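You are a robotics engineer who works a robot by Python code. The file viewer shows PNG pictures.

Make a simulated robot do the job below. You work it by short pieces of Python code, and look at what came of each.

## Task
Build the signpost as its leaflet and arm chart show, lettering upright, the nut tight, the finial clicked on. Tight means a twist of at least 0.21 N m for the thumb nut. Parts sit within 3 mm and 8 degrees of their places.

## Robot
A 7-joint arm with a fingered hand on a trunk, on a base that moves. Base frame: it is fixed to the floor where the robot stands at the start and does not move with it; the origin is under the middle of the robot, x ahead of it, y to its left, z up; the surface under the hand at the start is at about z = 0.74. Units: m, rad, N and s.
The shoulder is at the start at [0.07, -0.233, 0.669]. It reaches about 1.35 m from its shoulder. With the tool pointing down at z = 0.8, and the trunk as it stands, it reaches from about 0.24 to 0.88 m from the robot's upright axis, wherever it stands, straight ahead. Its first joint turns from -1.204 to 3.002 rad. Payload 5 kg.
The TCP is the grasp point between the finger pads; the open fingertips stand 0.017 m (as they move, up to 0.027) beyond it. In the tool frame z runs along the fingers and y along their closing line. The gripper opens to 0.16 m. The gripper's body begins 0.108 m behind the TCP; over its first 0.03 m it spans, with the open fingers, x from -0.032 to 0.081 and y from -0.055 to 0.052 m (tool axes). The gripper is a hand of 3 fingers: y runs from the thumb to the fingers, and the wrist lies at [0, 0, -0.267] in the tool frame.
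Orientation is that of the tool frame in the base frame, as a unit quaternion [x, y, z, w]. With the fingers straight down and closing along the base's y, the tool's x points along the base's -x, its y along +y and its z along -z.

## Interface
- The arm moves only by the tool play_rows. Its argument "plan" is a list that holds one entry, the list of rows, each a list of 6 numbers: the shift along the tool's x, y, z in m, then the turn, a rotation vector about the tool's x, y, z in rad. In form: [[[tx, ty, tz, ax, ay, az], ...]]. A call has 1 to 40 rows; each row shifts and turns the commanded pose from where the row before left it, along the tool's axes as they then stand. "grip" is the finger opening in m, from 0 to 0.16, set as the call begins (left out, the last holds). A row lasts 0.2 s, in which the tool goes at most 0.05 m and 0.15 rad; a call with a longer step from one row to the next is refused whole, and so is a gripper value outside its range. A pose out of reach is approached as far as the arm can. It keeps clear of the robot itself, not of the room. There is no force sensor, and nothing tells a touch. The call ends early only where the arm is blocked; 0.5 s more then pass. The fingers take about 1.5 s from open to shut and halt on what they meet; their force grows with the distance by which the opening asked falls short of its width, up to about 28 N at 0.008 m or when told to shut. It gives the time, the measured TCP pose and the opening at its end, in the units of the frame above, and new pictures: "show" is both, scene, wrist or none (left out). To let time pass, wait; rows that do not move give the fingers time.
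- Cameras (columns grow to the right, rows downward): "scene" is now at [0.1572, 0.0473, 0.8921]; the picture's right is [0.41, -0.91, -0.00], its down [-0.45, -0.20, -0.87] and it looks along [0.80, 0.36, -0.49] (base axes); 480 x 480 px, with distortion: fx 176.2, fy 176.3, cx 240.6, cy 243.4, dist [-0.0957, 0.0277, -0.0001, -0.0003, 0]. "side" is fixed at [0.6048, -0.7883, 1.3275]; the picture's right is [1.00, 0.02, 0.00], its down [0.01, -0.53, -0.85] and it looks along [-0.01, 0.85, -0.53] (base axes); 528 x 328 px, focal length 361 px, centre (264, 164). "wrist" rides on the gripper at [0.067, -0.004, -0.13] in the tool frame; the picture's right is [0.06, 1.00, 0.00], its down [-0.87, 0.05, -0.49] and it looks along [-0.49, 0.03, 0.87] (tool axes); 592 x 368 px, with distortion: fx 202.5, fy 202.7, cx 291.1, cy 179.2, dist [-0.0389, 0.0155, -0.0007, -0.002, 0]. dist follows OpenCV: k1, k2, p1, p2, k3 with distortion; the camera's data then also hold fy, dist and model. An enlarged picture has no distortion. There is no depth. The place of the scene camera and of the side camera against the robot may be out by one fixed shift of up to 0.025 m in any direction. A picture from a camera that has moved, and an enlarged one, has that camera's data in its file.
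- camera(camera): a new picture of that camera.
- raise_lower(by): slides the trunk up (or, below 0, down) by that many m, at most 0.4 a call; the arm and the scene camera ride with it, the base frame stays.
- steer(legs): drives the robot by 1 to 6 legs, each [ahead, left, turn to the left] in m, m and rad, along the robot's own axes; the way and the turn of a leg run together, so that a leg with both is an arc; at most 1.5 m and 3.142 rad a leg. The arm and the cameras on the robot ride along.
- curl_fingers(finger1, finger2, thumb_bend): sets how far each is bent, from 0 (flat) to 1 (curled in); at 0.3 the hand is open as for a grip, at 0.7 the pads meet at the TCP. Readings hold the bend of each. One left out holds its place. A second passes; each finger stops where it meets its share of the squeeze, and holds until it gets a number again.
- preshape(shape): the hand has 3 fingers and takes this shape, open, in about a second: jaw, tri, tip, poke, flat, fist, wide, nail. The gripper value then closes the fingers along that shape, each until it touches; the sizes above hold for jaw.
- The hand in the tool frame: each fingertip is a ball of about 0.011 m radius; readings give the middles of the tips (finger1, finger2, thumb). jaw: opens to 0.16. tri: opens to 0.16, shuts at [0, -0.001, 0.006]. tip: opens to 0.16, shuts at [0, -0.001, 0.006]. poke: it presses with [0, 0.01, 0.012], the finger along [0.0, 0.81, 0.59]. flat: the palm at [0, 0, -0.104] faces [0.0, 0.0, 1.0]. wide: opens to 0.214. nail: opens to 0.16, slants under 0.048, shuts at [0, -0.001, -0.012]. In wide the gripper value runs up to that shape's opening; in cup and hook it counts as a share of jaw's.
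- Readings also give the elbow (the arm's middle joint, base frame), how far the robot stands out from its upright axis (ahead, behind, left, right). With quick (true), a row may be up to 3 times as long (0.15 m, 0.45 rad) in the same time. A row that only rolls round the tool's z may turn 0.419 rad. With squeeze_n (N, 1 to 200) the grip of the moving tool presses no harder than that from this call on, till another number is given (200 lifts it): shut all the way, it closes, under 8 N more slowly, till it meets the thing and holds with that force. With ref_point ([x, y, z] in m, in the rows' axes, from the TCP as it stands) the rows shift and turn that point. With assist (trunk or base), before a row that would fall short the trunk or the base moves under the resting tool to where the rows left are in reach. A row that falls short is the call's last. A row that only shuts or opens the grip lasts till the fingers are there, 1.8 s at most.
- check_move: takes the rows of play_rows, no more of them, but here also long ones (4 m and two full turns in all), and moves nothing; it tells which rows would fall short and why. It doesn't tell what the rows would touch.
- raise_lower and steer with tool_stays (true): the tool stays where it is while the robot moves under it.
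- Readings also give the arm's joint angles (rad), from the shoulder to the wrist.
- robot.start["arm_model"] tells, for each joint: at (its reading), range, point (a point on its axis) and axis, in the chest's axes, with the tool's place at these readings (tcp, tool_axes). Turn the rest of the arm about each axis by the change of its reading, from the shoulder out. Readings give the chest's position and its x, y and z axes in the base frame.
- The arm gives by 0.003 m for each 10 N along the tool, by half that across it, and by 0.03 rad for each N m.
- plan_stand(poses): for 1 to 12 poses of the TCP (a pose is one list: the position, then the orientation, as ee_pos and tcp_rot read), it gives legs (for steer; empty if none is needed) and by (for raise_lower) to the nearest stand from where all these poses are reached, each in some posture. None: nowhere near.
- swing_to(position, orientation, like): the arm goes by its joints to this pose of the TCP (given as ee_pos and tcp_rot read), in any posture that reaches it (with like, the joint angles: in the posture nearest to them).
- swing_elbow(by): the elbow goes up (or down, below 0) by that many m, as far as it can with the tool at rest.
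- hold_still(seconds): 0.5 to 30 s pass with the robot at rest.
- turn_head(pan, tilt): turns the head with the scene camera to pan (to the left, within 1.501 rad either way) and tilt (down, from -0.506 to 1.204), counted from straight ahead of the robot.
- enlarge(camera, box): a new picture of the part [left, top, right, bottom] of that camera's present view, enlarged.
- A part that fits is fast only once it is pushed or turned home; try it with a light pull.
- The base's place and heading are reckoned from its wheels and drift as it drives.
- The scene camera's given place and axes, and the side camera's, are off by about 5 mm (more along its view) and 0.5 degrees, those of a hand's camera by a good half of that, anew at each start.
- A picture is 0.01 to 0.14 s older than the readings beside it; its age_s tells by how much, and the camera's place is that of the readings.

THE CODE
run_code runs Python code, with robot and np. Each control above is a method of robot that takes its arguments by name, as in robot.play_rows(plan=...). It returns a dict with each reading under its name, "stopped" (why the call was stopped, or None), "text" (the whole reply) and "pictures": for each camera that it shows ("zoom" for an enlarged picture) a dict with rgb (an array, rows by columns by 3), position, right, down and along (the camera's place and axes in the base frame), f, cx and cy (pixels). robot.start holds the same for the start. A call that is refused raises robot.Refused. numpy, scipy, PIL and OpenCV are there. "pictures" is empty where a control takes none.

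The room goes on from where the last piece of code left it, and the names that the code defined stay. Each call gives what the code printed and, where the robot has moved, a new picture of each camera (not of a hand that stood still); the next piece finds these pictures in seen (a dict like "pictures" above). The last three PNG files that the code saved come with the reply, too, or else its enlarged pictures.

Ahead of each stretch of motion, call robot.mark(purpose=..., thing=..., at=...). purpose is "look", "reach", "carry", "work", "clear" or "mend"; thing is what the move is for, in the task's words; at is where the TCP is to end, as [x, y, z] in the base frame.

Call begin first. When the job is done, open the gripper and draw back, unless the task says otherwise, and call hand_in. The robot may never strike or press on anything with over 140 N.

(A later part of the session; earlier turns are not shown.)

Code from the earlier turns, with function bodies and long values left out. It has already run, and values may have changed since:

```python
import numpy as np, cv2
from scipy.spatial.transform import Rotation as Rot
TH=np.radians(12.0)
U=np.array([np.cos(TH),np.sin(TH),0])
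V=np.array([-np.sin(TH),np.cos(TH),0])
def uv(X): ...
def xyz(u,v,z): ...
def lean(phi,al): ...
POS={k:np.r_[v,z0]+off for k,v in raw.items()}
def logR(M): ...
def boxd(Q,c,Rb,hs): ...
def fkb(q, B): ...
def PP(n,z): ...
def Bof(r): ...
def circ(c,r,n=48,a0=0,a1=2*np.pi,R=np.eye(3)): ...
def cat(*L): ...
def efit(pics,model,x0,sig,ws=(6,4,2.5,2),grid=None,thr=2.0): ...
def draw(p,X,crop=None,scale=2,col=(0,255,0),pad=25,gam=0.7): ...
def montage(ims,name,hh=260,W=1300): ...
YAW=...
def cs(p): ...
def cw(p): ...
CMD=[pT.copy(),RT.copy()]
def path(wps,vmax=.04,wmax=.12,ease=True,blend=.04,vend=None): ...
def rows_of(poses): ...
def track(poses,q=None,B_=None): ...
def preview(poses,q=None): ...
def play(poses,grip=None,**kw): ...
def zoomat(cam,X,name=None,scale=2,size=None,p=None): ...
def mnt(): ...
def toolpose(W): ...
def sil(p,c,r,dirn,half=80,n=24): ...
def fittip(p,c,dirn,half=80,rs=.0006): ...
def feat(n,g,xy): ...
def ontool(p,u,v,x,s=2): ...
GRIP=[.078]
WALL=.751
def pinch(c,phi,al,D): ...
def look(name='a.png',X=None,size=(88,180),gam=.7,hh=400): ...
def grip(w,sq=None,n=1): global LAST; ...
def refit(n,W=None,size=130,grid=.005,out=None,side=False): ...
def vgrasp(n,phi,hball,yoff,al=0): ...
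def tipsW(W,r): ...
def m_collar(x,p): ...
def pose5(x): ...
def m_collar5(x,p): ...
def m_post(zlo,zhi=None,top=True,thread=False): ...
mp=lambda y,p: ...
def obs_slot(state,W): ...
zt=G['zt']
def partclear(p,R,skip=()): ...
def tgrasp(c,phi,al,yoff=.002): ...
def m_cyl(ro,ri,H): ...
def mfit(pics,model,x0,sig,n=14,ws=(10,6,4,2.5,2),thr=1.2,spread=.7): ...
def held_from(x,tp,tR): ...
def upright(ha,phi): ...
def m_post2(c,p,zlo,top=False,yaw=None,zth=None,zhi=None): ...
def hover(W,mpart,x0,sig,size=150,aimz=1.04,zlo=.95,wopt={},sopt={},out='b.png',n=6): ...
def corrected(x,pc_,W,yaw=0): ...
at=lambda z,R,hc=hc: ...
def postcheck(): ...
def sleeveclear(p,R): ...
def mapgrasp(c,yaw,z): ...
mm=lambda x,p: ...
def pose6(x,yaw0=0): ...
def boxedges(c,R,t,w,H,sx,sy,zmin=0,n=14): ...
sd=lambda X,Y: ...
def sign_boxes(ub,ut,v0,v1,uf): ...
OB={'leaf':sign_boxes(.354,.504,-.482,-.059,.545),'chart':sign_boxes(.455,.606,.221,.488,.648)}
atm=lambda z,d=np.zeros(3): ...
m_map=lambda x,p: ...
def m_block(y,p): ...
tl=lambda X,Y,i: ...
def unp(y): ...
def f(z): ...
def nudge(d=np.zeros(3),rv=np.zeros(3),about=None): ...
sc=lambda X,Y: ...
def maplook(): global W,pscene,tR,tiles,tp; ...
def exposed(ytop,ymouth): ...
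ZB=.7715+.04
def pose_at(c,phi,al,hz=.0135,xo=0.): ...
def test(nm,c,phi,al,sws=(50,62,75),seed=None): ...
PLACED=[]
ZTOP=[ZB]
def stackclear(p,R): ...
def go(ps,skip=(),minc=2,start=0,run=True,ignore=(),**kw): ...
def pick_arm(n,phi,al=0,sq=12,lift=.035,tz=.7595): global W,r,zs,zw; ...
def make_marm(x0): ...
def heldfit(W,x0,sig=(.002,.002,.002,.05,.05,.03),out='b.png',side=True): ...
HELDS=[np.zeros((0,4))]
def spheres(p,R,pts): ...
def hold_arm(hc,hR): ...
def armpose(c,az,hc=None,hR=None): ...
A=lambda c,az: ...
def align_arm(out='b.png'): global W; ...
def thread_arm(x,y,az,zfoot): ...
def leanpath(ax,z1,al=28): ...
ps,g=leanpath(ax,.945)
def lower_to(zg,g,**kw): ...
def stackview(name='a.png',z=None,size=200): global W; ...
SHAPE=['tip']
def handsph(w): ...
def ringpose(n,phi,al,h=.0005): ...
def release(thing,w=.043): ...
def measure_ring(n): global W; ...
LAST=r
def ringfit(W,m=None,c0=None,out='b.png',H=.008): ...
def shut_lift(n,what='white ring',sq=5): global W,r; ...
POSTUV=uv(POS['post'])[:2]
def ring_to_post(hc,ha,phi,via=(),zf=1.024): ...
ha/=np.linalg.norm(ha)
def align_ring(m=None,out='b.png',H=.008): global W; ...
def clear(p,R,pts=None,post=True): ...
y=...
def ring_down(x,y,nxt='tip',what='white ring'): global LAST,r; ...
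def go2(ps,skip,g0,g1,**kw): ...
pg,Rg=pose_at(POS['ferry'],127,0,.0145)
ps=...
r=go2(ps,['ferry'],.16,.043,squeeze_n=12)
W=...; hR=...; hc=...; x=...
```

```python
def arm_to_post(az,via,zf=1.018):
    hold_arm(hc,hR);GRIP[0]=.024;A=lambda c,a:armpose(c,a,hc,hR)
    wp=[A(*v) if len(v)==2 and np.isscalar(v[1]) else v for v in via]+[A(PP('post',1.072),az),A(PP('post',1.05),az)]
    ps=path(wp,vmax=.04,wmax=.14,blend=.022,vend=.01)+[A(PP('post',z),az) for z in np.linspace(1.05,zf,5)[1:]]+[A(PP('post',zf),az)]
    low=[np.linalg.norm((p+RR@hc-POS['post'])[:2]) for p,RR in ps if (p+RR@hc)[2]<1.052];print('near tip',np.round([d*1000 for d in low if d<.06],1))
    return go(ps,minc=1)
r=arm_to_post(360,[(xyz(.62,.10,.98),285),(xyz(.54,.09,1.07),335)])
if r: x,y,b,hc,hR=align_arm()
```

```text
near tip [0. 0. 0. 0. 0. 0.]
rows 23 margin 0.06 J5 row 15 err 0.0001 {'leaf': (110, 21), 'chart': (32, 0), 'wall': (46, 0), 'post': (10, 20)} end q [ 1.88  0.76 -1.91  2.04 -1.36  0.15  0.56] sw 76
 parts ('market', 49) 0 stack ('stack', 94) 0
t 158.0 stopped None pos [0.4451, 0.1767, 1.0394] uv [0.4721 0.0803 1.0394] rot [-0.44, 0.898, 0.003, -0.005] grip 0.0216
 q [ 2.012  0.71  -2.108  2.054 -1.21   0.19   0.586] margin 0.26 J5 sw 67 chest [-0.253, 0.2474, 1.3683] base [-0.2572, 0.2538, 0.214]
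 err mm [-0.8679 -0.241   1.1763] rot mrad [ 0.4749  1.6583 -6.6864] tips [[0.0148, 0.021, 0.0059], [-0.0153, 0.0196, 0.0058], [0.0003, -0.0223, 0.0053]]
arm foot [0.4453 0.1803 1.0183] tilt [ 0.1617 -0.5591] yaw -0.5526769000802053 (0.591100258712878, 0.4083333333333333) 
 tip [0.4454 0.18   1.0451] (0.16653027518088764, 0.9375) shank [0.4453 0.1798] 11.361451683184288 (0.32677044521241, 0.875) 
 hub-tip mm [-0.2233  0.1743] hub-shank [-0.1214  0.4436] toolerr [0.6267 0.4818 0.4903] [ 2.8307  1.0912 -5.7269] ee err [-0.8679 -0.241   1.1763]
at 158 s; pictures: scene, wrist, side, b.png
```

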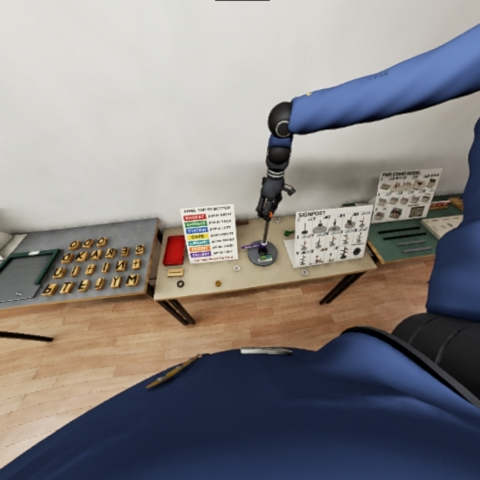

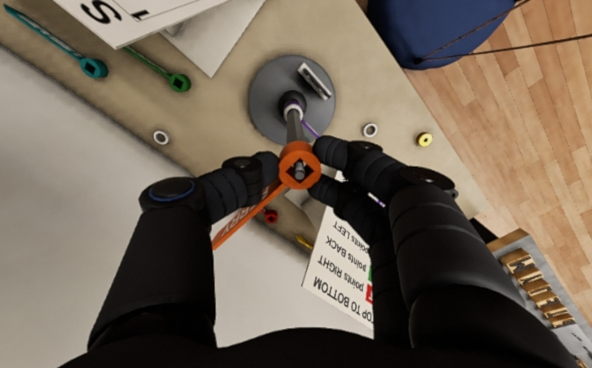

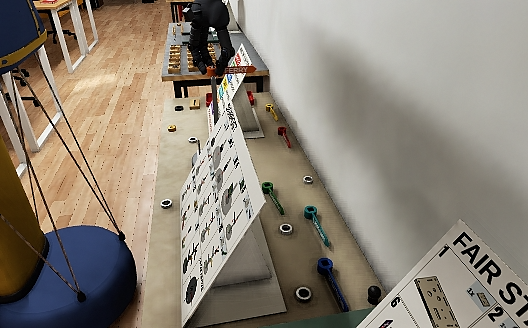

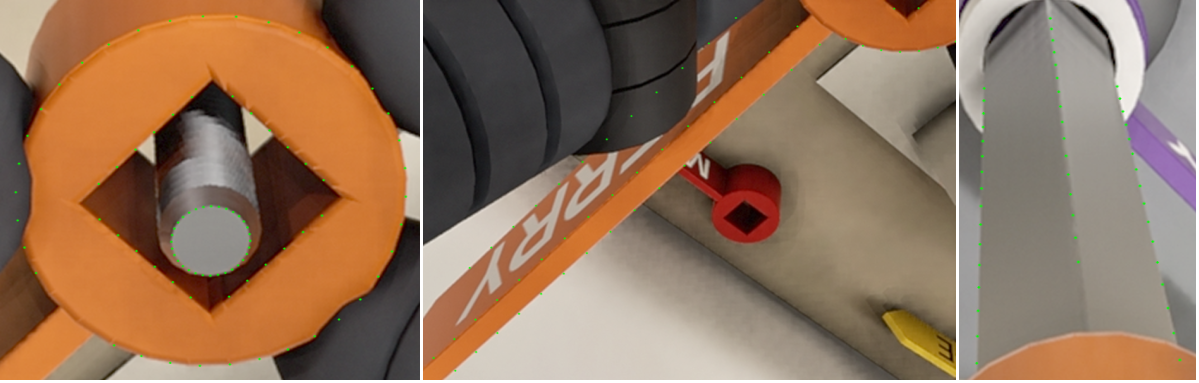

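```python
def seat_arm(x,y,az,al=28):
    global r,g
    ps,ax,dz=thread_arm(x,y,az,.962);r=go(ps,minc=-2);assert r
    HELDS[0]=np.zeros((0,4));hg=hc[2]-.006;zg=ZTOP[0]+hg-dz-.0012
    ps,g=leanpath(ax,max(.944,zg+.004),al);p,R=ps[-1];z=(p+R@g)[2]
    n=max(1,int(np.ceil((z-zg-.004)/.02)))
    if z-zg>.006: ps+=[(p+[0,0,k-z],R) for k in np.linspace(z,zg+.004,n+1)[1:]]
    ps+=[(p+[0,0,zg-z],R)]
    r=go(ps,minc=-3,squeeze_n=4);assert r
    stackview()
seat_arm(x,y,0)
```

```text
axis [0.4448 0.1795] dz 0.0004084462185895976
rows 6 margin 0.26 J5 row 0 err 0.0001 {'leaf': (83, 5), 'chart': (127, 5), 'wall': (156, 0), 'post': (5, 2)} end q [ 1.93  0.7  -2.14  2.03 -1.16  0.13  0.56] sw 66
 parts ('market', 236) 5 stack ('stack', 122) 5
t 159.7 stopped None pos [0.4458, 0.1765, 0.9822] uv [0.4728 0.08   0.9822] rot [-0.446, 0.895, 0.004, -0.01] grip 0.0212
 q [ 1.929  0.702 -2.126  2.032 -1.176  0.12   0.562] margin 0.29 J5 sw 66 chest [-0.2531, 0.2478, 1.3683] base [-0.2572, 0.2538, 0.214]
 err mm [-0.5195 -0.3109  0.1566] rot mrad [ 0.7515  1.7621 -2.9074] tips [[0.0148, 0.021, 0.0059], [-0.0153, 0.0196, 0.0058], [0.0003, -0.0223, 0.0053]]
rows 13 margin 0.29 J4 row 6 err 0.0000 {'leaf': (54, 12), 'chart': (112, 12), 'wall': (221, 0), 'post': (5, 0)} end q [ 1.63  1.01 -2.14  2.14 -0.61 -0.37  0.2 ] sw 68
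 parts ('ringE', 162) 12 stack ('stack', 0) 12
t 162.6 stopped None pos [0.4431, 0.1737, 0.8581] uv [0.4695 0.0778 0.8581] rot [-0.436, 0.867, 0.114, 0.213] grip 0.022
 q [ 1.653  1.    -2.162  2.149 -0.606 -0.372  0.208] margin 0.36 J4 sw 67 chest [-0.2535, 0.2456, 1.3693] base [-0.2572, 0.2538, 0.214]
 err mm [-1.5898 -0.9177  1.1014] rot mrad [-1.0916  0.0381  0.6006] tips [[0.0145, 0.0216, 0.0061], [-0.0154, 0.0224, 0.0059], [0.0003, -0.0237, 0.0049]]
at 163 s; pictures: scene, wrist, side, a.png
```

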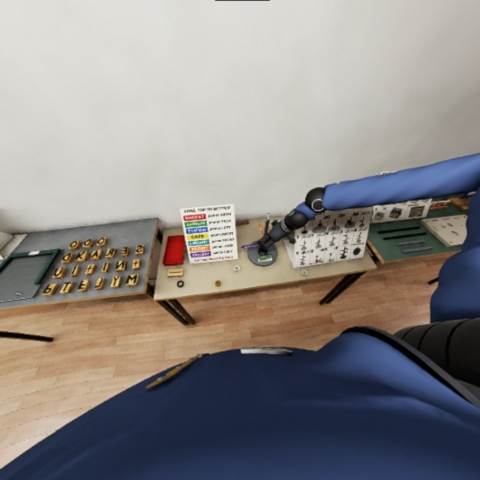

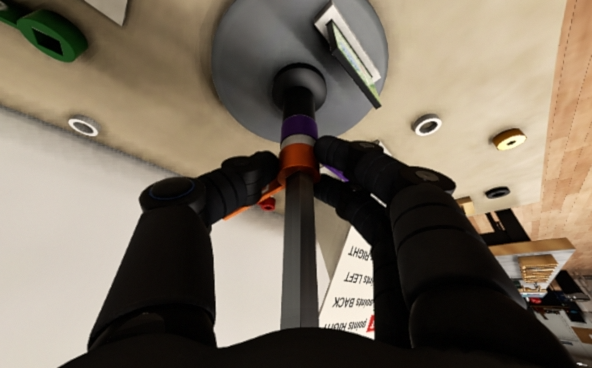

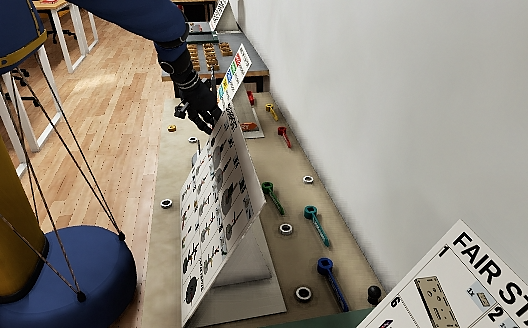

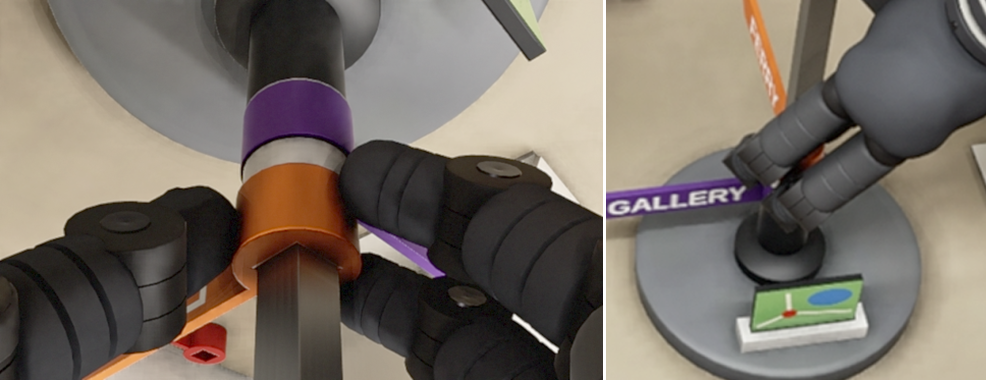

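```python
def stackfit(W,zs_,size=120,out='b.png'):
    """heights of the hubs' near rims"""
    pw=cw(zoomat('wrist',PP('post',np.mean(zs_)),p=cw(W),size=size));d=pw['position']-POS['post'];a=np.arctan2(d[1],d[0])
    m=lambda x,p:cat(*[circ([x[0],x[1],z],.0155,14,a-1.0,a+1.0) for z in x[2:]])
    x,q=mfit([pw],lambda y,p:m(np.r_[y[:2],np.array(zs_)+y[2]],p),[*POS['post'][:2],0],[.0007,.0007,.0015],n=4,ws=(10,6,3))
    x,q=efit([pw],m,np.r_[x[:2],np.array(zs_)+x[2]],[.0005,.0005]+[.002]*len(zs_),ws=(8,5,3,2),thr=1.2);print('rims z',x[2:],'steps mm',np.diff(x[2:])*1000,q)
    if out: montage([draw(pw,m(x,pw)[0],True,pad=30,gam=.6)],out,hh=300)
stackfit(W,[ZB,ZB+.02,ZB+.028,ZB+.048])
PLACED.append((ZTOP[0],0));ZTOP[0]+=.02
w1=release('FERRY arm')
pg,Rg=ringpose('ringF',185,2)
robot.mark(purpose='reach',thing='white ring',at=[float(v) for v in pg])
ps=path([w1,(xyz(.34,-.03,.86),lean(205,16)),(pg+xyz(-.01,0,.08),Rg),(pg+[0,0,.05],Rg)],vmax=.035,wmax=.14,blend=.02,vend=.012)
r=go(ps,start=1)
if r:
    GRIP[0]=.16;print('open hand',clear(*CMD),partclear(*CMD,['ringF']));GRIP[0]=.043
    e=measure_ring('ringF')
```

```text
rims z [0.8149 0.8348 0.8444 0.8636] steps mm [19.9782  9.5164 19.2773] (0.4582749767873836, 0.7678571428571429)
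grip 0.0421 t 163.7 bend [0.59, 0.59, 0.6] tips [[0.0145, 0.032, 0.0059], [-0.0145, 0.0322, 0.0071], [-0.0001, -0.0339, 0.005]] err [-1.2898 -1.8177 -0.4986]
rows 11 margin 0.18 J4 row 5 err 0.0000 {'leaf': (10, 2), 'chart': (121, 0), 'wall': (250, 0), 'post': (9, 0)} end q [ 1.71  1.13 -2.33  2.18 -0.97 -0.32  0.85] sw 62
 parts ('ringF', 30) 10 stack ('stack', 18) 1
t 166.5 stopped None pos [0.3297, -0.0425, 0.7897] uv [ 0.3137 -0.1101  0.7897] rot [-0.15, 0.988, 0.002, 0.018] grip 0.0419
 q [ 1.592  1.169 -2.159  2.176 -1.061 -0.339  0.833] margin 0.34 J4 sw 67 chest [-0.2544, 0.2442, 1.369] base [-0.2572, 0.2538, 0.214]
 err mm [-1.7642 -0.9191 -0.331 ] rot mrad [-1.0003 -1.6756  4.6112] tips [[0.0145, 0.032, 0.0059], [-0.0145, 0.0322, 0.0071], [-0.0001, -0.0339, 0.005]]
open hand {'leaf': np.float64(0.033572150610101506), 'chart': np.float64(0.2640756689436221), 'wall': np.float64(0.39524391889779487), 'post': np.float64(0.15605500796949426)} ('ringE', 241)
ringF [ 0.3328 -0.0395  0.0146  0.0104] d mm [1.6 1.2] (0.13939120729110618, 0.9761904761904762)
toolerr [-1.2434  0.5556  0.7312]
at 167 s; pictures: scene, wrist, side, b.png
```

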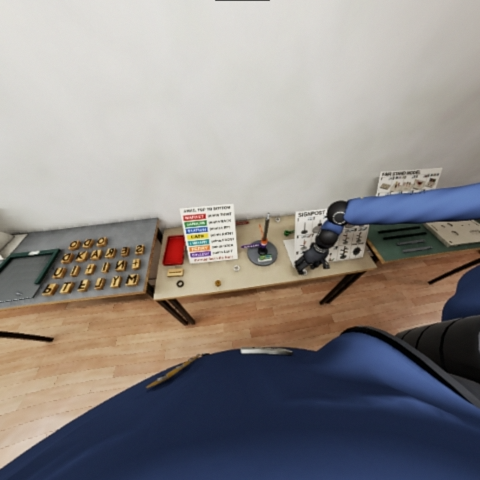

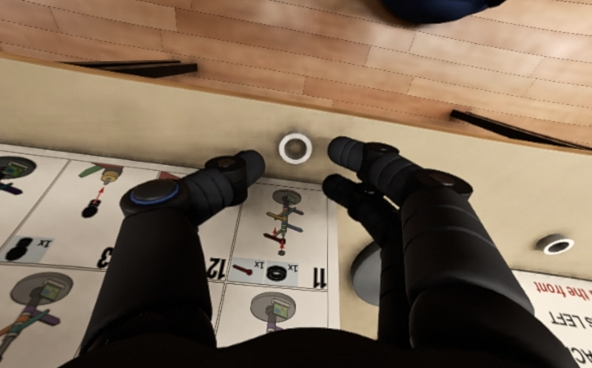

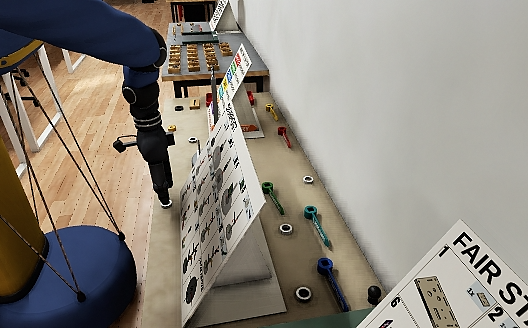

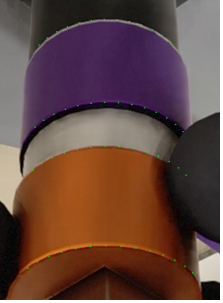

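```python
print(e*1000)
pg,Rg=ringpose('ringF',185,2,.0005);pg=pg-e*[.4,.4,0]
robot.mark(purpose='reach',thing='white ring',at=[float(v) for v in pg])
r=robot.preshape(shape='nail');LAST=r;SHAPE[0]='nail';GRIP[0]=.039
print(r['grip_width'],r['fingertips'])
p0=CMD[0].copy()
ps=[(p0+(pg-p0)*k,Rg) for k in(.04,.1,.18,.28,.4,.55,.72,.87,.96,1)]
r=go(ps,['ringF'],grip=.039,squeeze_n=5)
if r: W,zs,zw=look('a.png',X=PP('ringF',zt+.005),size=(60,130))
```

```text
[-1.2434  0.5556  0.7312]
0.1599 [[0.016, 0.0893, 0.0068], [-0.0152, 0.089, 0.0067], [-0.0004, -0.0903, 0.0055]]
rows 10 margin 0.34 J4 row 0 err 0.0001 {'leaf': (12, 9), 'chart': (287, 9), 'wall': (367, 9), 'post': (170, 9)} end q [ 1.5   1.13 -2.18  2.1  -0.96 -0.37  0.79] sw 64
 parts ('gardens', 232) 7 stack ('map', 116) 6
t 169.9 stopped None pos [0.3337, -0.0405, 0.7435] uv [ 0.318  -0.109   0.7435] rot [-0.146, 0.989, -0.001, 0.018] grip 0.0433
 q [ 1.503  1.133 -2.161  2.107 -0.986 -0.375  0.798] margin 0.40 J3 sw 64 chest [-0.2549, 0.2444, 1.369] base [-0.2572, 0.2538, 0.214]
 err mm [0.1555 0.1317 3.469 ] rot mrad [-6.8009 -2.5066 -3.7017] tips [[0.0153, 0.029, -0.0112], [-0.0151, 0.0279, -0.0118], [0.0007, -0.0348, -0.0084]]
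at 170 s; pictures: scene, wrist, side, a.png
```

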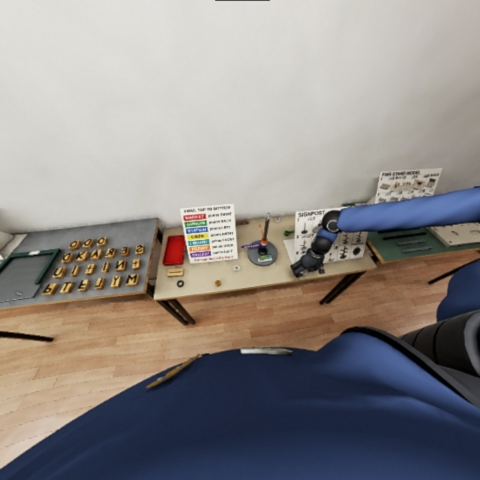

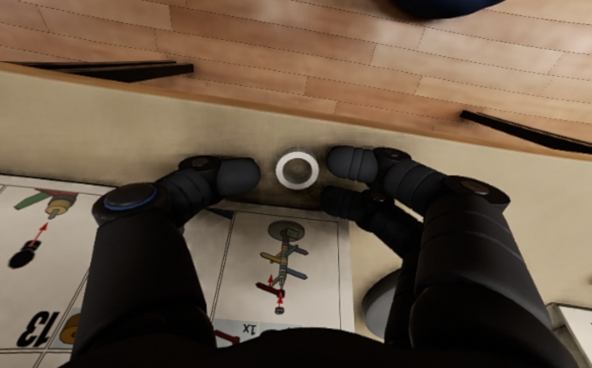

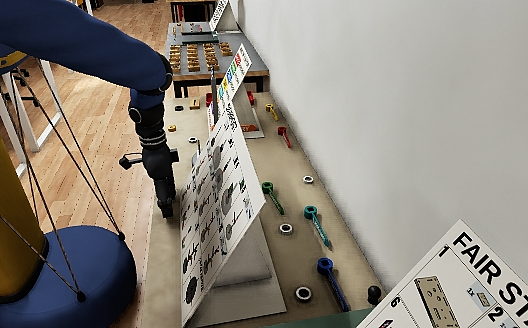

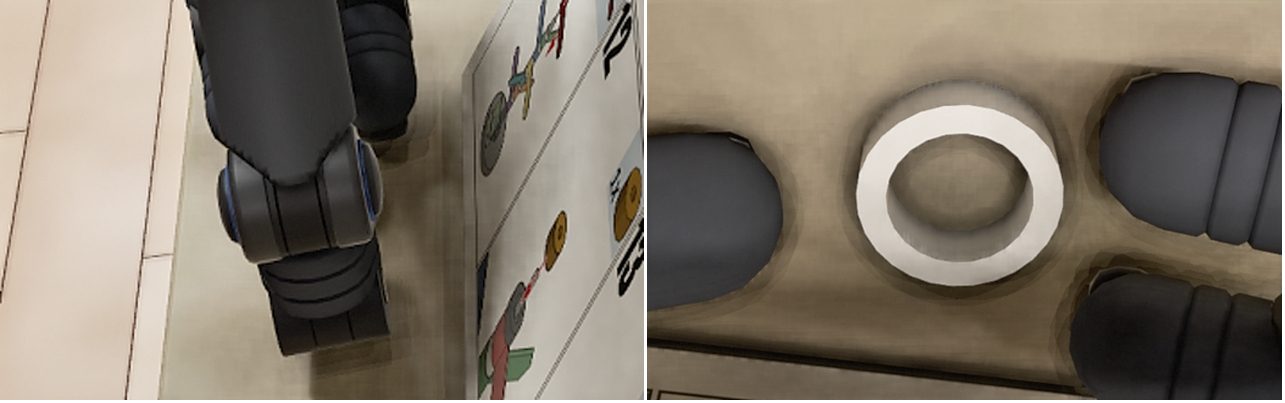

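```python
shut_lift('ringF'); x,hc,ha=ringfit(W)
montage([zoomat('wrist',toolpose(W)[0],p=cw(W),size=160)['rgb']],'a.png',hh=300)
```

```text
grip 0.0126 t 172.1 bend [0.73, 0.73, 0.51] tips [[0.0146, 0.0134, -0.0114], [-0.0154, 0.0123, -0.0109], [0.0004, -0.0282, -0.0126]] err [-0.3445  0.0317  1.669 ]
t 173.5 stopped None pos [0.3335, -0.0412, 0.7735] uv [ 0.3176 -0.1096  0.7735] rot [-0.145, 0.989, 0.003, 0.017] grip 0.0106
 q [ 1.55   1.157 -2.15   2.147 -1.031 -0.353  0.82 ] margin 0.37 J4 sw 66 chest [-0.2548, 0.2444, 1.3694] base [-0.2572, 0.2538, 0.214]
 err mm [-0.0445 -0.5683  1.469 ] rot mrad [ 0.8501  0.6591 -5.5373] tips [[0.015, 0.0122, -0.0112], [-0.0153, 0.0119, -0.0112], [-0.0002, -0.0266, -0.0121]]
ring [ 0.3364 -0.0453  0.7712] tilt [3.198  0.0905] (0.7596119930276977, 0.5888888888888889) foot in tool [-0.0005 -0.0053  0.0026] axis [-0.0211 -0.0547 -0.9983]
at 174 s; pictures: scene, wrist, side, b.png, a.png
```

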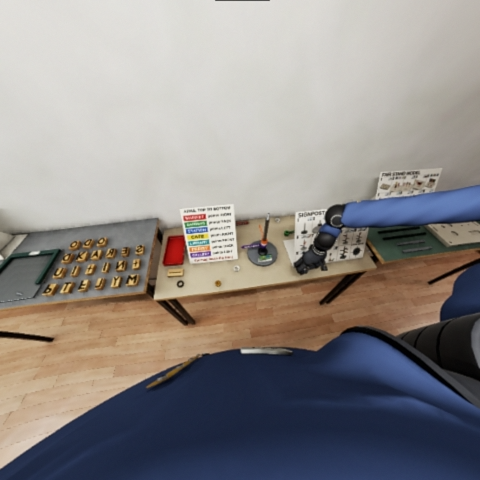

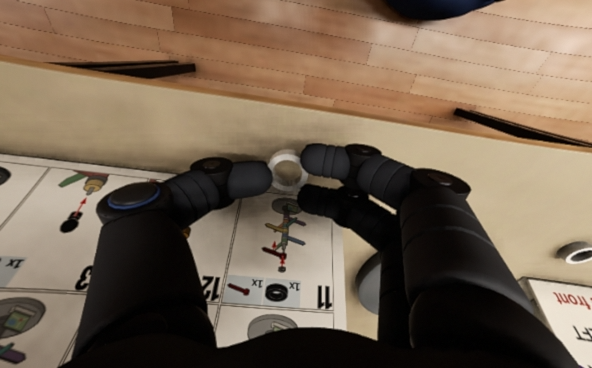

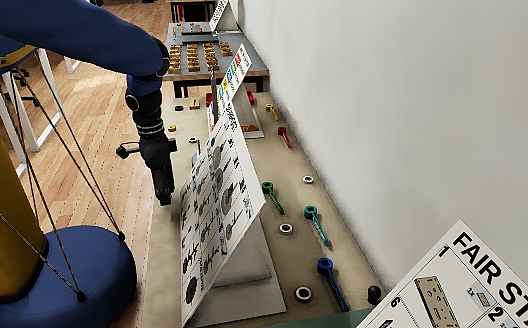

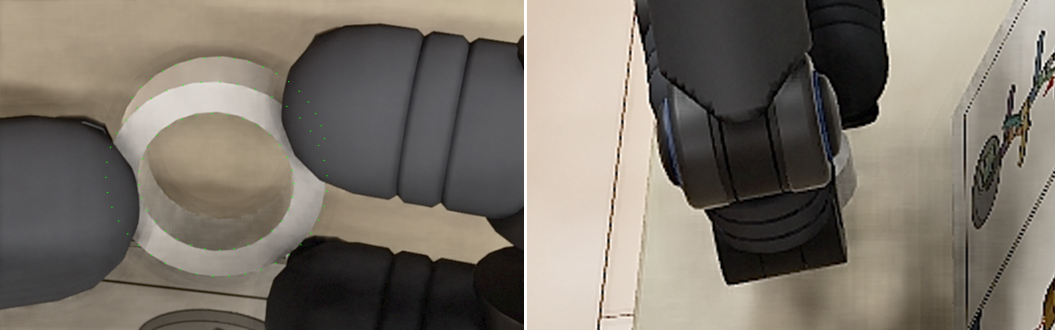

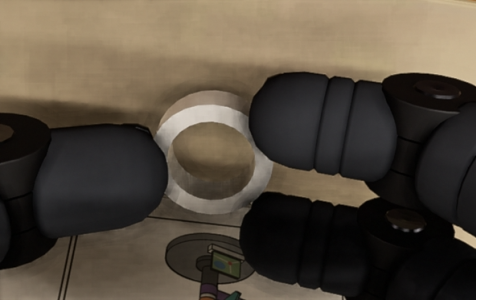

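```python
hc=np.array([-.0003,-.0055,.002]);ha=np.array([-.028,-.035,-1.]);ha/=np.linalg.norm(ha)
via=[(xyz(.335,-.07,.90),lean(195,2)),(xyz(.42,.035,1.065),lean(215,1))]
r=ring_to_post(hc,ha,225,via)
if r: x,y=align_ring()
```

```text
near tip [0. 0. 0. 0. 0. 0.]
rows 19 margin 0.09 J5 row 9 err 0.0001 {'leaf': (34, 0), 'chart': (164, 17), 'wall': (216, 13), 'post': (0, 17)} end q [ 1.87  0.75 -1.93  2.08 -1.32  0.07  0.53] sw 75
 parts ('gardens', 232) 0 stack ('map', 122) 1
t 177.4 stopped None pos [0.4408, 0.1825, 1.0269] uv [0.4691 0.0869 1.0269] rot [-0.474, 0.88, -0.008, 0.022] grip 0.01
 q [ 1.972  0.723 -2.068  2.098 -1.225  0.096  0.548] margin 0.24 J5 sw 69 chest [-0.2534, 0.2471, 1.3691] base [-0.2572, 0.2538, 0.214]
 err mm [1.3594 0.3621 1.1027] rot mrad [ 2.6661 -1.7281 -6.1387] tips [[0.0149, 0.0124, -0.0101], [-0.0147, 0.0134, -0.0115], [-0.0002, -0.0266, -0.0121]]
ring [0.4452 0.1774 1.024 ] tilt [0.345  0.0123] (0.5631168150498879, 0.6333333333333333) foot in tool [-0.0004 -0.0051  0.0029] tip [0.4449 0.1778 1.0439] (0.21788580017395198, 0.875) 
 ring-tip mm [ 0.332  -0.4457] toolerr [ 1.1559 -2.3543  0.8212]
at 177 s; pictures: scene, wrist, side, b.png
```

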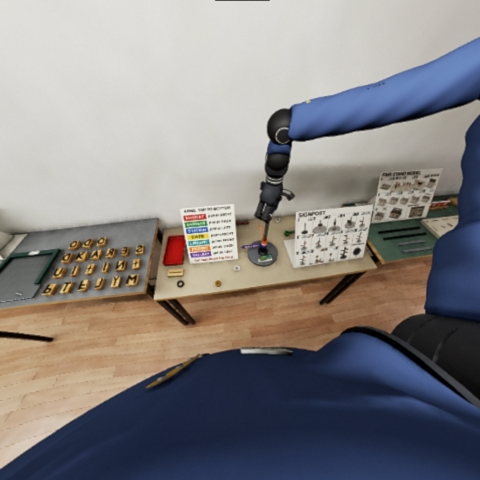

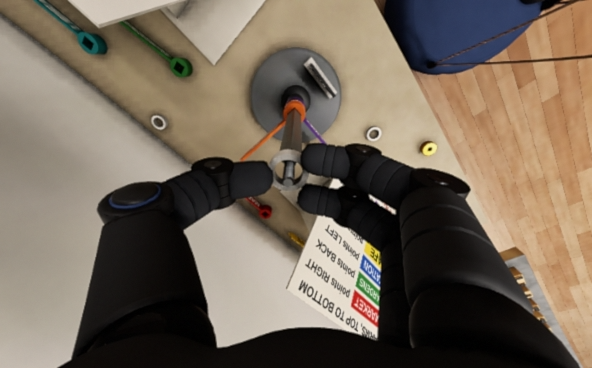

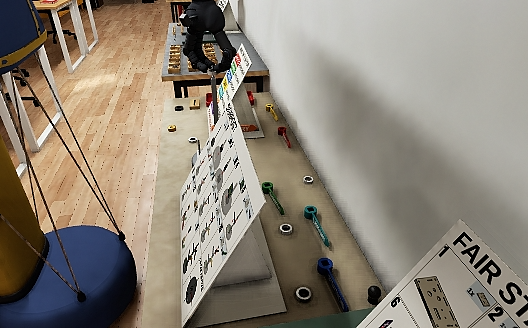

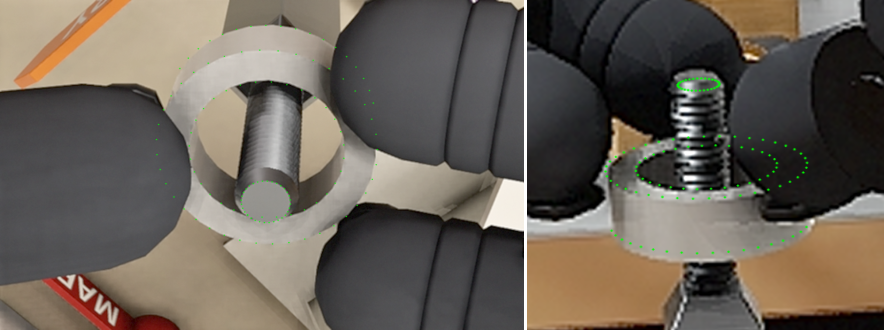

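```python
ring_down(x,y); stackview()
stackfit(W,[.8149,.8348,.8444,.8636])
```

```text
rows 8 margin 0.25 J5 row 0 err 0.0001 {'leaf': (77, 7), 'chart': (137, 7), 'wall': (216, 0), 'post': (-6, 3)} end q [ 1.86  0.71 -2.11  2.06 -1.16 -0.01  0.52] sw 67
 parts ('ringE', 238) 7 stack ('stack', 90) 7
t 179.3 stopped None pos [0.44, 0.1812, 0.9514] uv [0.4681 0.0858 0.9514] rot [-0.475, 0.88, -0.008, 0.022] grip 0.0097
 q [ 1.878  0.703 -2.121  2.07  -1.152 -0.007  0.532] margin 0.31 J5 sw 67 chest [-0.254, 0.2468, 1.3677] base [-0.2572, 0.2538, 0.214]
 err mm [ 0.5446 -0.6773  1.4   ] rot mrad [ 2.6236 -1.7099 -4.3788] tips [[0.015, 0.0115, -0.0111], [-0.0151, 0.0125, -0.01], [-0.0002, -0.0266, -0.0121]]
rims z [0.8332 0.8566 0.8612 0.8849] steps mm [23.423   4.6072 23.6298] (0.43235866246074894, 0.6964285714285714)
at 180 s; pictures: scene, wrist, side, a.png, b.png
```

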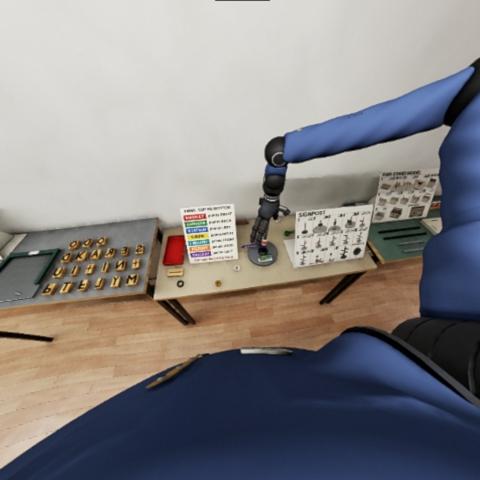

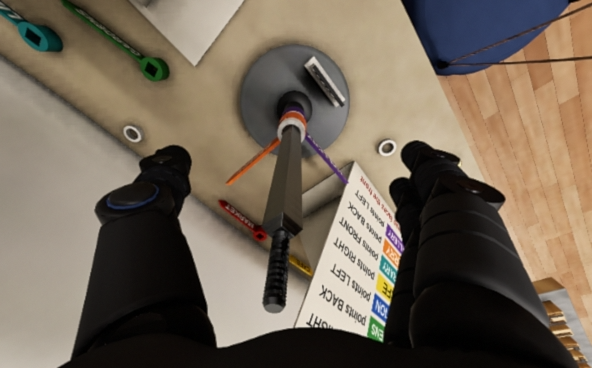

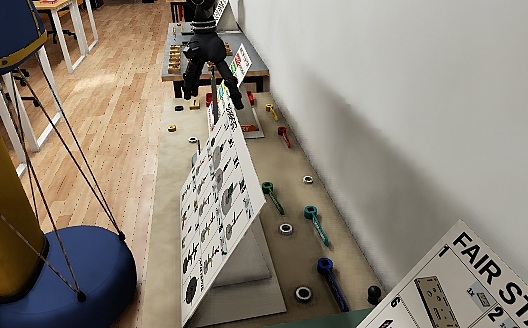

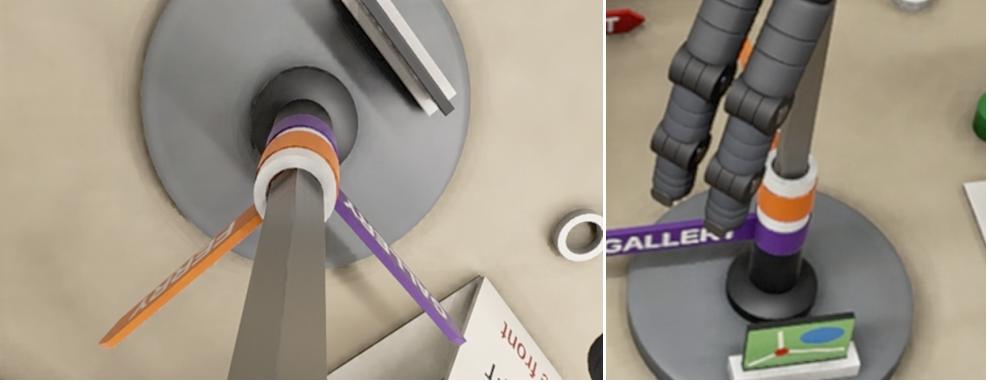

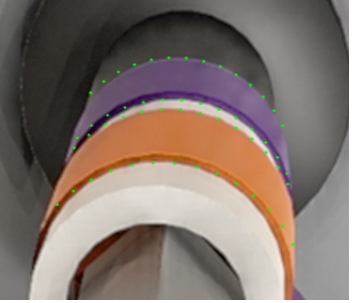

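```python
n='library'
for phi in(255,265,272,280): test(n,POS[n],phi,0)
for phi in(163,173,180,188): test('post',PP('post',1.03),phi,0); test('post',PP('post',.875),phi,28)
pg,Rg=pose_at(POS[n],272,0,.0145)
ps=path([(xyz(.53,.085,.985),lean(228,0)),(xyz(.62,.03,.99),lean(245,0)),(xyz(.668,-.14,.90),lean(266,0)),(pg+[0,0,.075],Rg),(pg+[0,0,.04],Rg)],vmax=.04,wmax=.14,blend=.03)
go2(ps,[n],.16,.043,run=False)
GRIP[0]=.16;go(ps[:8],[n],run=False)
```

```text
library z0.740 phi255 a0  | sw50 m0.21(J3) J5 -0.88 J6 0.30 J7 -0.73 l26 c385 w-26 p268 | sw62 m0.43(J5) J5 -1.04 J6 0.19 J7 -0.86 l26 c395 w-26 p268 | sw75 m0.28(J5) J5 -1.19 J6 0.04 J7 -0.97 l26 c401 w-26 p268
library z0.740 phi265 a0  | sw50 m0.21(J3) J5 -0.88 J6 0.30 J7 -0.91 l26 c385 w-29 p280 | sw62 m0.43(J5) J5 -1.04 J6 0.19 J7 -1.03 l26 c394 w-29 p280 | sw75 m0.28(J5) J5 -1.19 J6 0.04 J7 -1.15 l26 c404 w-29 p280
library z0.740 phi272 a0  | sw50 m0.21(J3) J5 -0.88 J6 0.30 J7 -1.03 l27 c385 w-29 p286 | sw62 m0.43(J5) J5 -1.04 J6 0.19 J7 -1.15 l27 c394 w-29 p290 | sw75 m0.28(J5) J5 -1.19 J6 0.04 J7 -1.27 l27 c404 w-29 p290
library z0.740 phi280 a0  | sw50 m0.21(J3) J5 -0.88 J6 0.30 J7 -1.17 l26 c385 w-28 p286 | sw62 m0.43(J5) J5 -1.04 J6 0.19 J7 -1.29 l26 c394 w-28 p293 | sw75 m0.28(J5) J5 -1.19 J6 0.04 J7 -1.41 l26 c404 w-28 p302
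post z1.030 phi163 a0  | sw50 m0.13(J3) J5 -0.92 J6 0.27 J7 1.66 l75 c103 w224 p76 | sw62 m0.34(J5) J5 -1.13 J6 0.22 J7 1.61 l75 c103 w224 p76 | sw75 m0.12(J5) J5 -1.35 J6 0.16 J7 1.57 l75 c103 w224 p76
post z0.875 phi163 a28  | sw50 m0.14(J3) J5 -0.99 J6 -0.61 J7 1.91 l40 c52 w229 p21 | sw62 m0.29(J5) J5 -1.18 J6 -0.65 J7 1.87 l40 c52 w229 p21 | sw75 m0.09(J5) J5 -1.38 J6 -0.69 J7 1.83 l40 c52 w229 p21
post z1.030 phi173 a0  | sw50 m0.13(J3) J5 -0.92 J6 0.28 J7 1.48 l63 c111 w234 p76 | sw62 m0.34(J5) J5 -1.13 J6 0.22 J7 1.44 l63 c111 w234 p76 | sw75 m0.12(J5) J5 -1.35 J6 0.16 J7 1.40 l63 c111 w234 p76
post z0.875 phi173 a28  | sw50 m0.11(J3) J5 -0.86 J6 -0.64 J7 1.62 l38 c53 w244 p21 | sw62 m0.27(J4) J5 -1.04 J6 -0.67 J7 1.58 l38 c53 w244 p21 | sw75 m0.23(J5) J5 -1.24 J6 -0.71 J7 1.54 l38 c53 w244 p21
post z1.030 phi180 a0  | sw50 m0.13(J3) J5 -0.92 J6 0.28 J7 1.36 l57 c119 w235 p76 | sw62 m0.34(J5) J5 -1.13 J6 0.22 J7 1.31 l57 c119 w235 p76 | sw75 m0.12(J5) J5 -1.35 J6 0.16 J7 1.28 l57 c119 w235 p76
post z0.875 phi180 a28  | sw50 m0.08(J3) J5 -0.76 J6 -0.64 J7 1.41 l35 c57 w254 p21 | sw62 m0.26(J4) J5 -0.94 J6 -0.67 J7 1.37 l35 c57 w254 p21 | sw75 m0.27(J4) J5 -1.14 J6 -0.71 J7 1.32 l35 c57 w254 p21
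post z1.030 phi188 a0  | sw50 m0.13(J3) J5 -0.92 J6 0.28 J7 1.22 l53 c128 w234 p76 | sw62 m0.34(J5) J5 -1.13 J6 0.22 J7 1.17 l53 c128 w234 p76 | sw75 m0.12(J5) J5 -1.35 J6 0.16 J7 1.14 l53 c128 w234 p76
post z0.875 phi188 a28  | sw50 m0.05(J3) J5 -0.65 J6 -0.62 J7 1.17 l33 c65 w254 p21 | sw62 m0.26(J4) J5 -0.83 J6 -0.64 J7 1.12 l33 c65 w254 p21 | sw75 m0.27(J4) J5 -1.02 J6 -0.68 J7 1.07 l33 c65 w254 p21
early clearance -1
rows 8 margin 0.26 J5 row 4 err 0.0000 {'leaf': (40, 7), 'chart': (107, 2), 'wall': (3, 7), 'post': (-1, 3)} end q [ 1.82  0.71 -2.15  1.53 -1.17  0.21 -0.51] sw 65
 parts ('gardens', 172) 7 stack ('stack', 97) 0
NOT RUN, worst clearance -1.0840102067228696
at 180 s; pictures: none, as the robot has not moved
```

```python
def go3(ps,skip,g0,g1,run=True,minc=2,ignore=(),**kw):
    """clearances with the opening changing row by row (fast and slow), then play"""
    worst={}
    GRIP[0]=g1;o=preview(ps)
    for rate,lag in((.03,0),(.016,1)):
        for i,(p,R) in enumerate(ps):
            GRIP[0]=g0+np.clip(g1-g0,-rate*max(i+1-lag,0),rate*max(i+1-lag,0))
            prev=ps[i-1] if i else (CMD[0],CMD[1])
            for pp,RR in((p,R),((p+prev[0])/2,prev[1]@Rot.from_rotvec(logR(prev[1].T@R)/2).as_matrix())):
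                c={k:v*1000 for k,v in clear(pp,RR,fkb(o[i][0],Bof(LAST))[2] if pp is p else None).items()};a=partclear(pp,RR,skip);c['part']=a[1];b=stackclear(pp,RR);c['stack']=b[1]
                for k,v in c.items():
                    if k not in worst or v<worst[k][0]:worst[k]=(int(v),i)+((a[0],) if k=='part' else (b[0],) if k=='stack' else ())
    GRIP[0]=g0;print(' ',worst);w=min(v[0] for k,v in worst.items() if k not in ignore)
    if not run or w<minc or max(a[1] for a in o)>1e-3: print('NOT RUN',w);return None
    GRIP[0]=g1;return play(ps,grip=g1,**kw)
for w1 in (xyz(.52,.115,.995),xyz(.51,.11,1.01),xyz(.53,.125,.985)):
    ps=path([(w1,lean(225,0)),(xyz(.60,.07,1.02),lean(238,0)),(xyz(.662,-.12,.92),lean(264,0)),(pg+[0,0,.075],Rg),(pg+[0,0,.04],Rg)],vmax=.04,wmax=.14,blend=.03)
    go3(ps,[n],.16,.043,run=False)
```

```text
rows 16 margin 0.24 J5 row 4 err 0.0000 {'leaf': (65, 8), 'chart': (93, 2), 'wall': (-6, 15), 'post': (13, 0)} end q [ 1.62  0.75 -2.2   1.2  -1.02  0.24 -1.1 ] sw 59
  {'leaf': (63, 8), 'chart': (92, 2), 'wall': (-6, 15), 'post': (12, 0), 'part': (38, 15, 'gardens'), 'stack': (90, 0, 'stack')}
NOT RUN -6
rows 16 margin 0.24 J5 row 4 err 0.0000 {'leaf': (65, 8), 'chart': (103, 3), 'wall': (-6, 15), 'post': (11, 0)} end q [ 1.62  0.75 -2.2   1.2  -1.02  0.24 -1.1 ] sw 59
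  {'leaf': (64, 8), 'chart': (101, 3), 'wall': (-6, 15), 'post': (13, 0), 'part': (38, 15, 'gardens'), 'stack': (92, 0, 'stack')}
NOT RUN -6
rows 16 margin 0.25 J5 row 4 err 0.0000 {'leaf': (65, 8), 'chart': (79, 2), 'wall': (-6, 15), 'post': (13, 0)} end q [ 1.62  0.75 -2.2   1.2  -1.02  0.24 -1.1 ] sw 59
  {'leaf': (64, 8), 'chart': (78, 2), 'wall': (-6, 15), 'post': (10, 0), 'part': (38, 15, 'gardens'), 'stack': (89, 0, 'stack')}
NOT RUN -6
at 180 s; pictures: none, as the robot has not moved
```

```python
GRIP[0]=.043
S=spheres(pg,Rg,None);d=WALL-S[:,:3]@U-S[:,3];i=np.argsort(d)[:4];print(np.c_[(S[i,:3]-pg)@Rg,S[i,3],d[i]])
for phi,al in((272,0),(262,0),(250,0),(240,0),(230,0),(224,0),(283,0),(240,5),(250,6)):
    test(n,POS[n],phi,al,sws=(60,))
GRIP[0]=.16
print(WALL,uv(POS['library']),np.degrees(YAW['library']-TH)%360)
```

```text
[[ 0.     -0.065  -0.06    0.017  -0.006 ]
 [-0.     -0.054  -0.0405  0.016   0.006 ]
 [-0.     -0.0515 -0.0825  0.0165  0.008 ]
 [ 0.     -0.043  -0.021   0.015   0.018 ]]
library z0.740 phi272 a0  | sw60 m0.43(J3) J5 -1.01 J6 0.21 J7 -1.13 l66 c392 w-6 p292
library z0.740 phi262 a0  | sw60 m0.43(J3) J5 -1.01 J6 0.21 J7 -0.96 l65 c393 w-5 p292
library z0.740 phi250 a0  | sw60 m0.43(J3) J5 -1.01 J6 0.21 J7 -0.75 l64 c393 w-2 p291
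library z0.740 phi240 a0  | sw60 m0.43(J3) J5 -1.01 J6 0.21 J7 -0.58 l66 c393 w3 p288
library z0.740 phi230 a0  | sw60 m0.43(J3) J5 -1.01 J6 0.21 J7 -0.40 l69 c394 w10 p287
library z0.740 phi224 a0  | sw60 m0.43(J3) J5 -1.01 J6 0.21 J7 -0.30 l68 c394 w14 p287
library z0.740 phi283 a0  | sw60 m0.43(J3) J5 -1.01 J6 0.21 J7 -1.33 l64 c392 w-4 p292
library z0.740 phi240 a5  | sw60 m0.43(J3) J5 -0.93 J6 0.24 J7 -0.58 l63 c409 w6 p291
library z0.740 phi250 a6  | sw60 m0.43(J3) J5 -0.93 J6 0.27 J7 -0.76 l62 c416 w0 p295
0.751 [ 0.6731 -0.2216  0.7395] 272.14860963498506
at 180 s; pictures: none, as the robot has not moved
```

```python
GRIP[0]=.03
for phi in(135,139,145): test('post',PP('post',1.03),phi,0,sws=(55,65)); test('post',PP('post',.875),phi,28,sws=(55,65));p,R=pose_at(PP('post',.8675),phi,28);print(stackclear(p,R))
GRIP[0]=.043
for phi,al in((231,0),(231,3),(234,5)): test(n,POS[n],phi,al,sws=(60,));print(partclear(*pose_at(POS[n],phi,al),[n]))
GRIP[0]=.16
```

```text
post z1.030 phi135 a0  | sw55 m0.22(J3) J5 -1.00 J6 0.25 J7 2.13 l125 c150 w219 p13 | sw65 m0.29(J5) J5 -1.18 J6 0.21 J7 2.09 l125 c150 w219 p13
post z0.875 phi135 a28  | sw55 m0.16(J5) J5 -1.30 J6 -0.42 J7 2.50 l108 c91 w236 p7 | sw65 m0.00(J5) J5 -1.46 J6 -0.47 J7 2.48 l108 c91 w236 p7
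('stack', 2)
post z1.030 phi139 a0  | sw55 m0.22(J3) J5 -1.00 J6 0.25 J7 2.06 l124 c150 w221 p13 | sw65 m0.29(J5) J5 -1.18 J6 0.21 J7 2.02 l124 c150 w221 p13
post z0.875 phi139 a28  | sw55 m0.18(J5) J5 -1.28 J6 -0.45 J7 2.43 l105 c93 w238 p7 | sw65 m0.03(J5) J5 -1.44 J6 -0.50 J7 2.41 l105 c93 w238 p7
('stack', 2)
post z1.030 phi145 a0  | sw55 m0.22(J3) J5 -1.00 J6 0.25 J7 1.95 l121 c148 w224 p13 | sw65 m0.29(J5) J5 -1.18 J6 0.21 J7 1.92 l121 c148 w224 p13
post z0.875 phi145 a28  | sw55 m0.22(J5) J5 -1.24 J6 -0.50 J7 2.31 l100 c96 w241 p8 | sw65 m0.07(J5) J5 -1.40 J6 -0.55 J7 2.29 l100 c96 w241 p8
('stack', 2)
library z0.740 phi231 a0  | sw60 m0.43(J3) J5 -1.01 J6 0.21 J7 -0.42 l68 c394 w9 p287
('gardens', 14)
library z0.740 phi231 a3  | sw60 m0.42(J3) J5 -0.96 J6 0.22 J7 -0.42 l66 c403 w11 p288
('gardens', 13)
library z0.740 phi234 a5  | sw60 m0.42(J3) J5 -0.93 J6 0.23 J7 -0.47 l64 c406 w10 p289
('gardens', 12)
at 180 s; pictures: none, as the robot has not moved
```

```python
pg,Rg=pose_at(POS[n],234,4,.0145)
robot.mark(purpose='reach',thing='LIBRARY arm',at=[float(v) for v in pg])
ps=path([(xyz(.52,.115,.995),lean(225,0)),(xyz(.60,.07,1.02),lean(228,1)),(xyz(.655,-.12,.92),lean(232,3)),(pg+[0,0,.075],Rg),(pg+[0,0,.04],Rg)],vmax=.04,wmax=.14,blend=.03)
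r=go3(ps,[n],.16,.043,squeeze_n=12)
if r:
    W,zs,zw=look('a.png',X=POS[n]+[0,0,.02],size=(88,200));refit(n,W,size=130,grid=.004,out='b.png')
```

```text
rows 16 margin 0.26 J5 row 4 err 0.0000 {'leaf': (64, 14), 'chart': (92, 2), 'wall': (9, 15), 'post': (13, 0)} end q [ 1.61  0.8  -2.17  1.23 -0.97  0.24 -0.45] sw 60
  {'leaf': (64, 12), 'chart': (88, 3), 'wall': (9, 14), 'post': (12, 0), 'part': (34, 15, 'gardens'), 'stack': (90, 0, 'stack')}
t 184.2 stopped None pos [0.7048, -0.0792, 0.8019] uv [ 0.6729 -0.224   0.8019] rot [-0.544, 0.838, 0.021, 0.03] grip 0.043
 q [ 1.618  0.812 -2.157  1.239 -0.986  0.23  -0.454] margin 0.41 J3 sw 61 chest [-0.2525, 0.2449, 1.3662] base [-0.2572, 0.2538, 0.214]
 err mm [-1.2829 -1.2396  2.3824] rot mrad [ 4.1605  0.9464 -0.2524] tips [[0.0156, 0.0326, 0.006], [-0.0156, 0.0319, 0.0062], [-0.0001, -0.0329, 0.0045]]
library [ 0.7033 -0.0744 -1.3288  0.0156  0.0074] d mm [-1.1  2.4] (0.24921603564360237, 0.782608695652174)
at 184 s; pictures: scene, wrist, side, a.png, b.png
```

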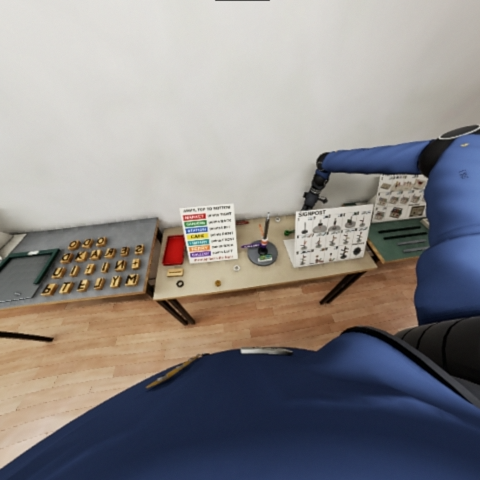

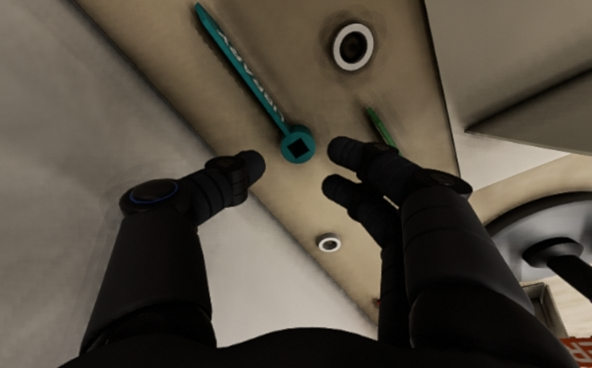

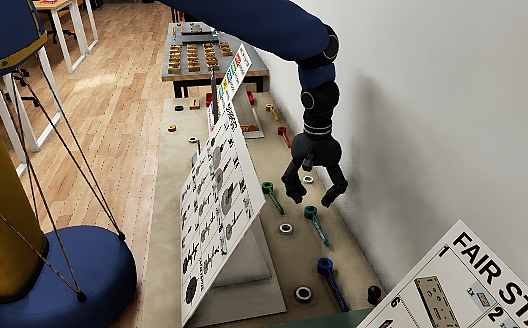

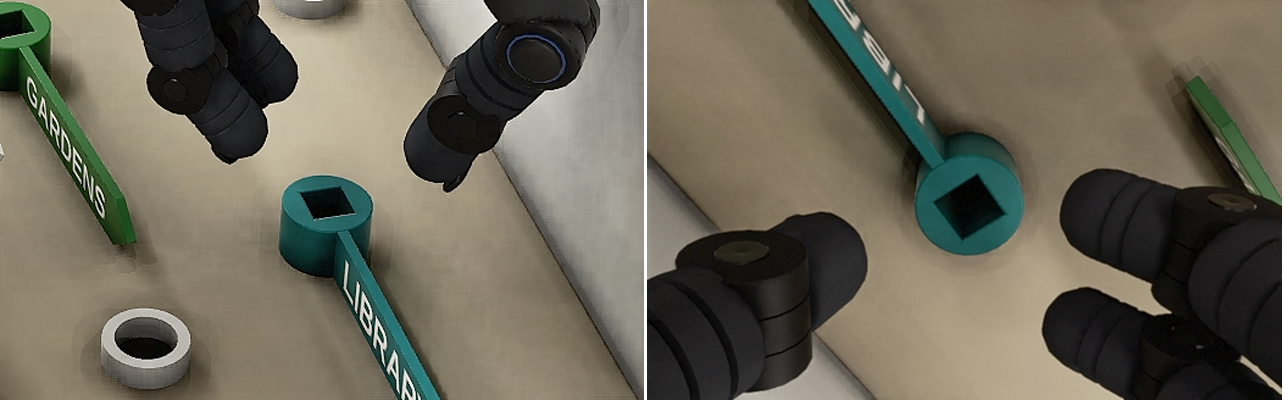

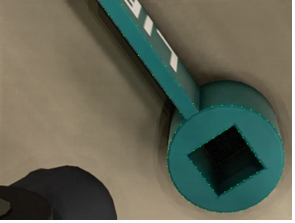

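```python
W=robot.camera(camera='wrist')['pictures']['wrist']; pick_arm(n,234,4)
tp,tR=toolpose(W); x,hc,hR=heldfit(W,[*(tp+tR@[0,.002,.0205]),0,0,YAW[n]])
```

```text
library [ 0.7033 -0.0744 -1.3288  0.0156  0.0074] d mm [-1.1  2.4] (0.22298617854619435, 0.782608695652174)
toolerr [-1.279  -0.4784  2.1477]
rows 4 margin 0.41 J3 row 3 err 0.0001 {'leaf': (64, 3), 'chart': (400, 0), 'wall': (9, 0), 'post': (286, 3)} end q [ 1.55  0.78 -2.16  1.19 -0.94  0.23 -0.45] sw 59
 parts ('gardens', 13) 3 stack ('arm0@0.84', 249) 2
t 185.5 stopped None pos [0.7045, -0.077, 0.7612] uv [ 0.6731 -0.2218  0.7612] rot [-0.544, 0.838, 0.021, 0.03] grip 0.043
 q [ 1.557  0.791 -2.15   1.197 -0.946  0.222 -0.459] margin 0.42 J3 sw 60 chest [-0.2523, 0.245, 1.3662] base [-0.2572, 0.2538, 0.214]
 err mm [-1.0234 -1.6024  1.7134] rot mrad [ 4.1605  0.9464 -0.2524] tips [[0.0156, 0.0326, 0.006], [-0.0156, 0.0319, 0.0062], [-0.0001, -0.0329, 0.0045]]
grip 0.0215 t 186.8 bend [0.65, 0.65, 0.65] tips [[0.0145, 0.0216, 0.0061], [-0.0148, 0.0199, 0.0062], [-0.0003, -0.0223, 0.0059]] err [-0.7234 -1.4024  1.6134]
t 187.9 stopped None pos [0.7054, -0.0768, 0.7967] uv [ 0.674  -0.2218  0.7967] rot [-0.544, 0.838, 0.02, 0.03] grip 0.0214
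 q [ 1.602  0.808 -2.147  1.229 -0.981  0.225 -0.456] margin 0.42 J3 sw 61 chest [-0.2519, 0.2449, 1.3674] base [-0.2572, 0.2538, 0.214]
 err mm [-0.1234 -1.4024  2.2134] rot mrad [ 2.4838 -0.1425 -0.311 ] tips [[0.0145, 0.0216, 0.0061], [-0.0148, 0.0199, 0.0062], [0.0002, -0.0217, 0.0033]]
arm [ 0.7062 -0.0752  0.7744] tilt [ 1.5535 -3.5323] yaw -87.74741262786307 (0.3599725018061975, 0.3958333333333333) foot in tool [-0.0001  0.0018  0.0222] axis [-0.0224  0.0469 -0.9986]
at 188 s; pictures: scene, wrist, side, a.png, b.png
```

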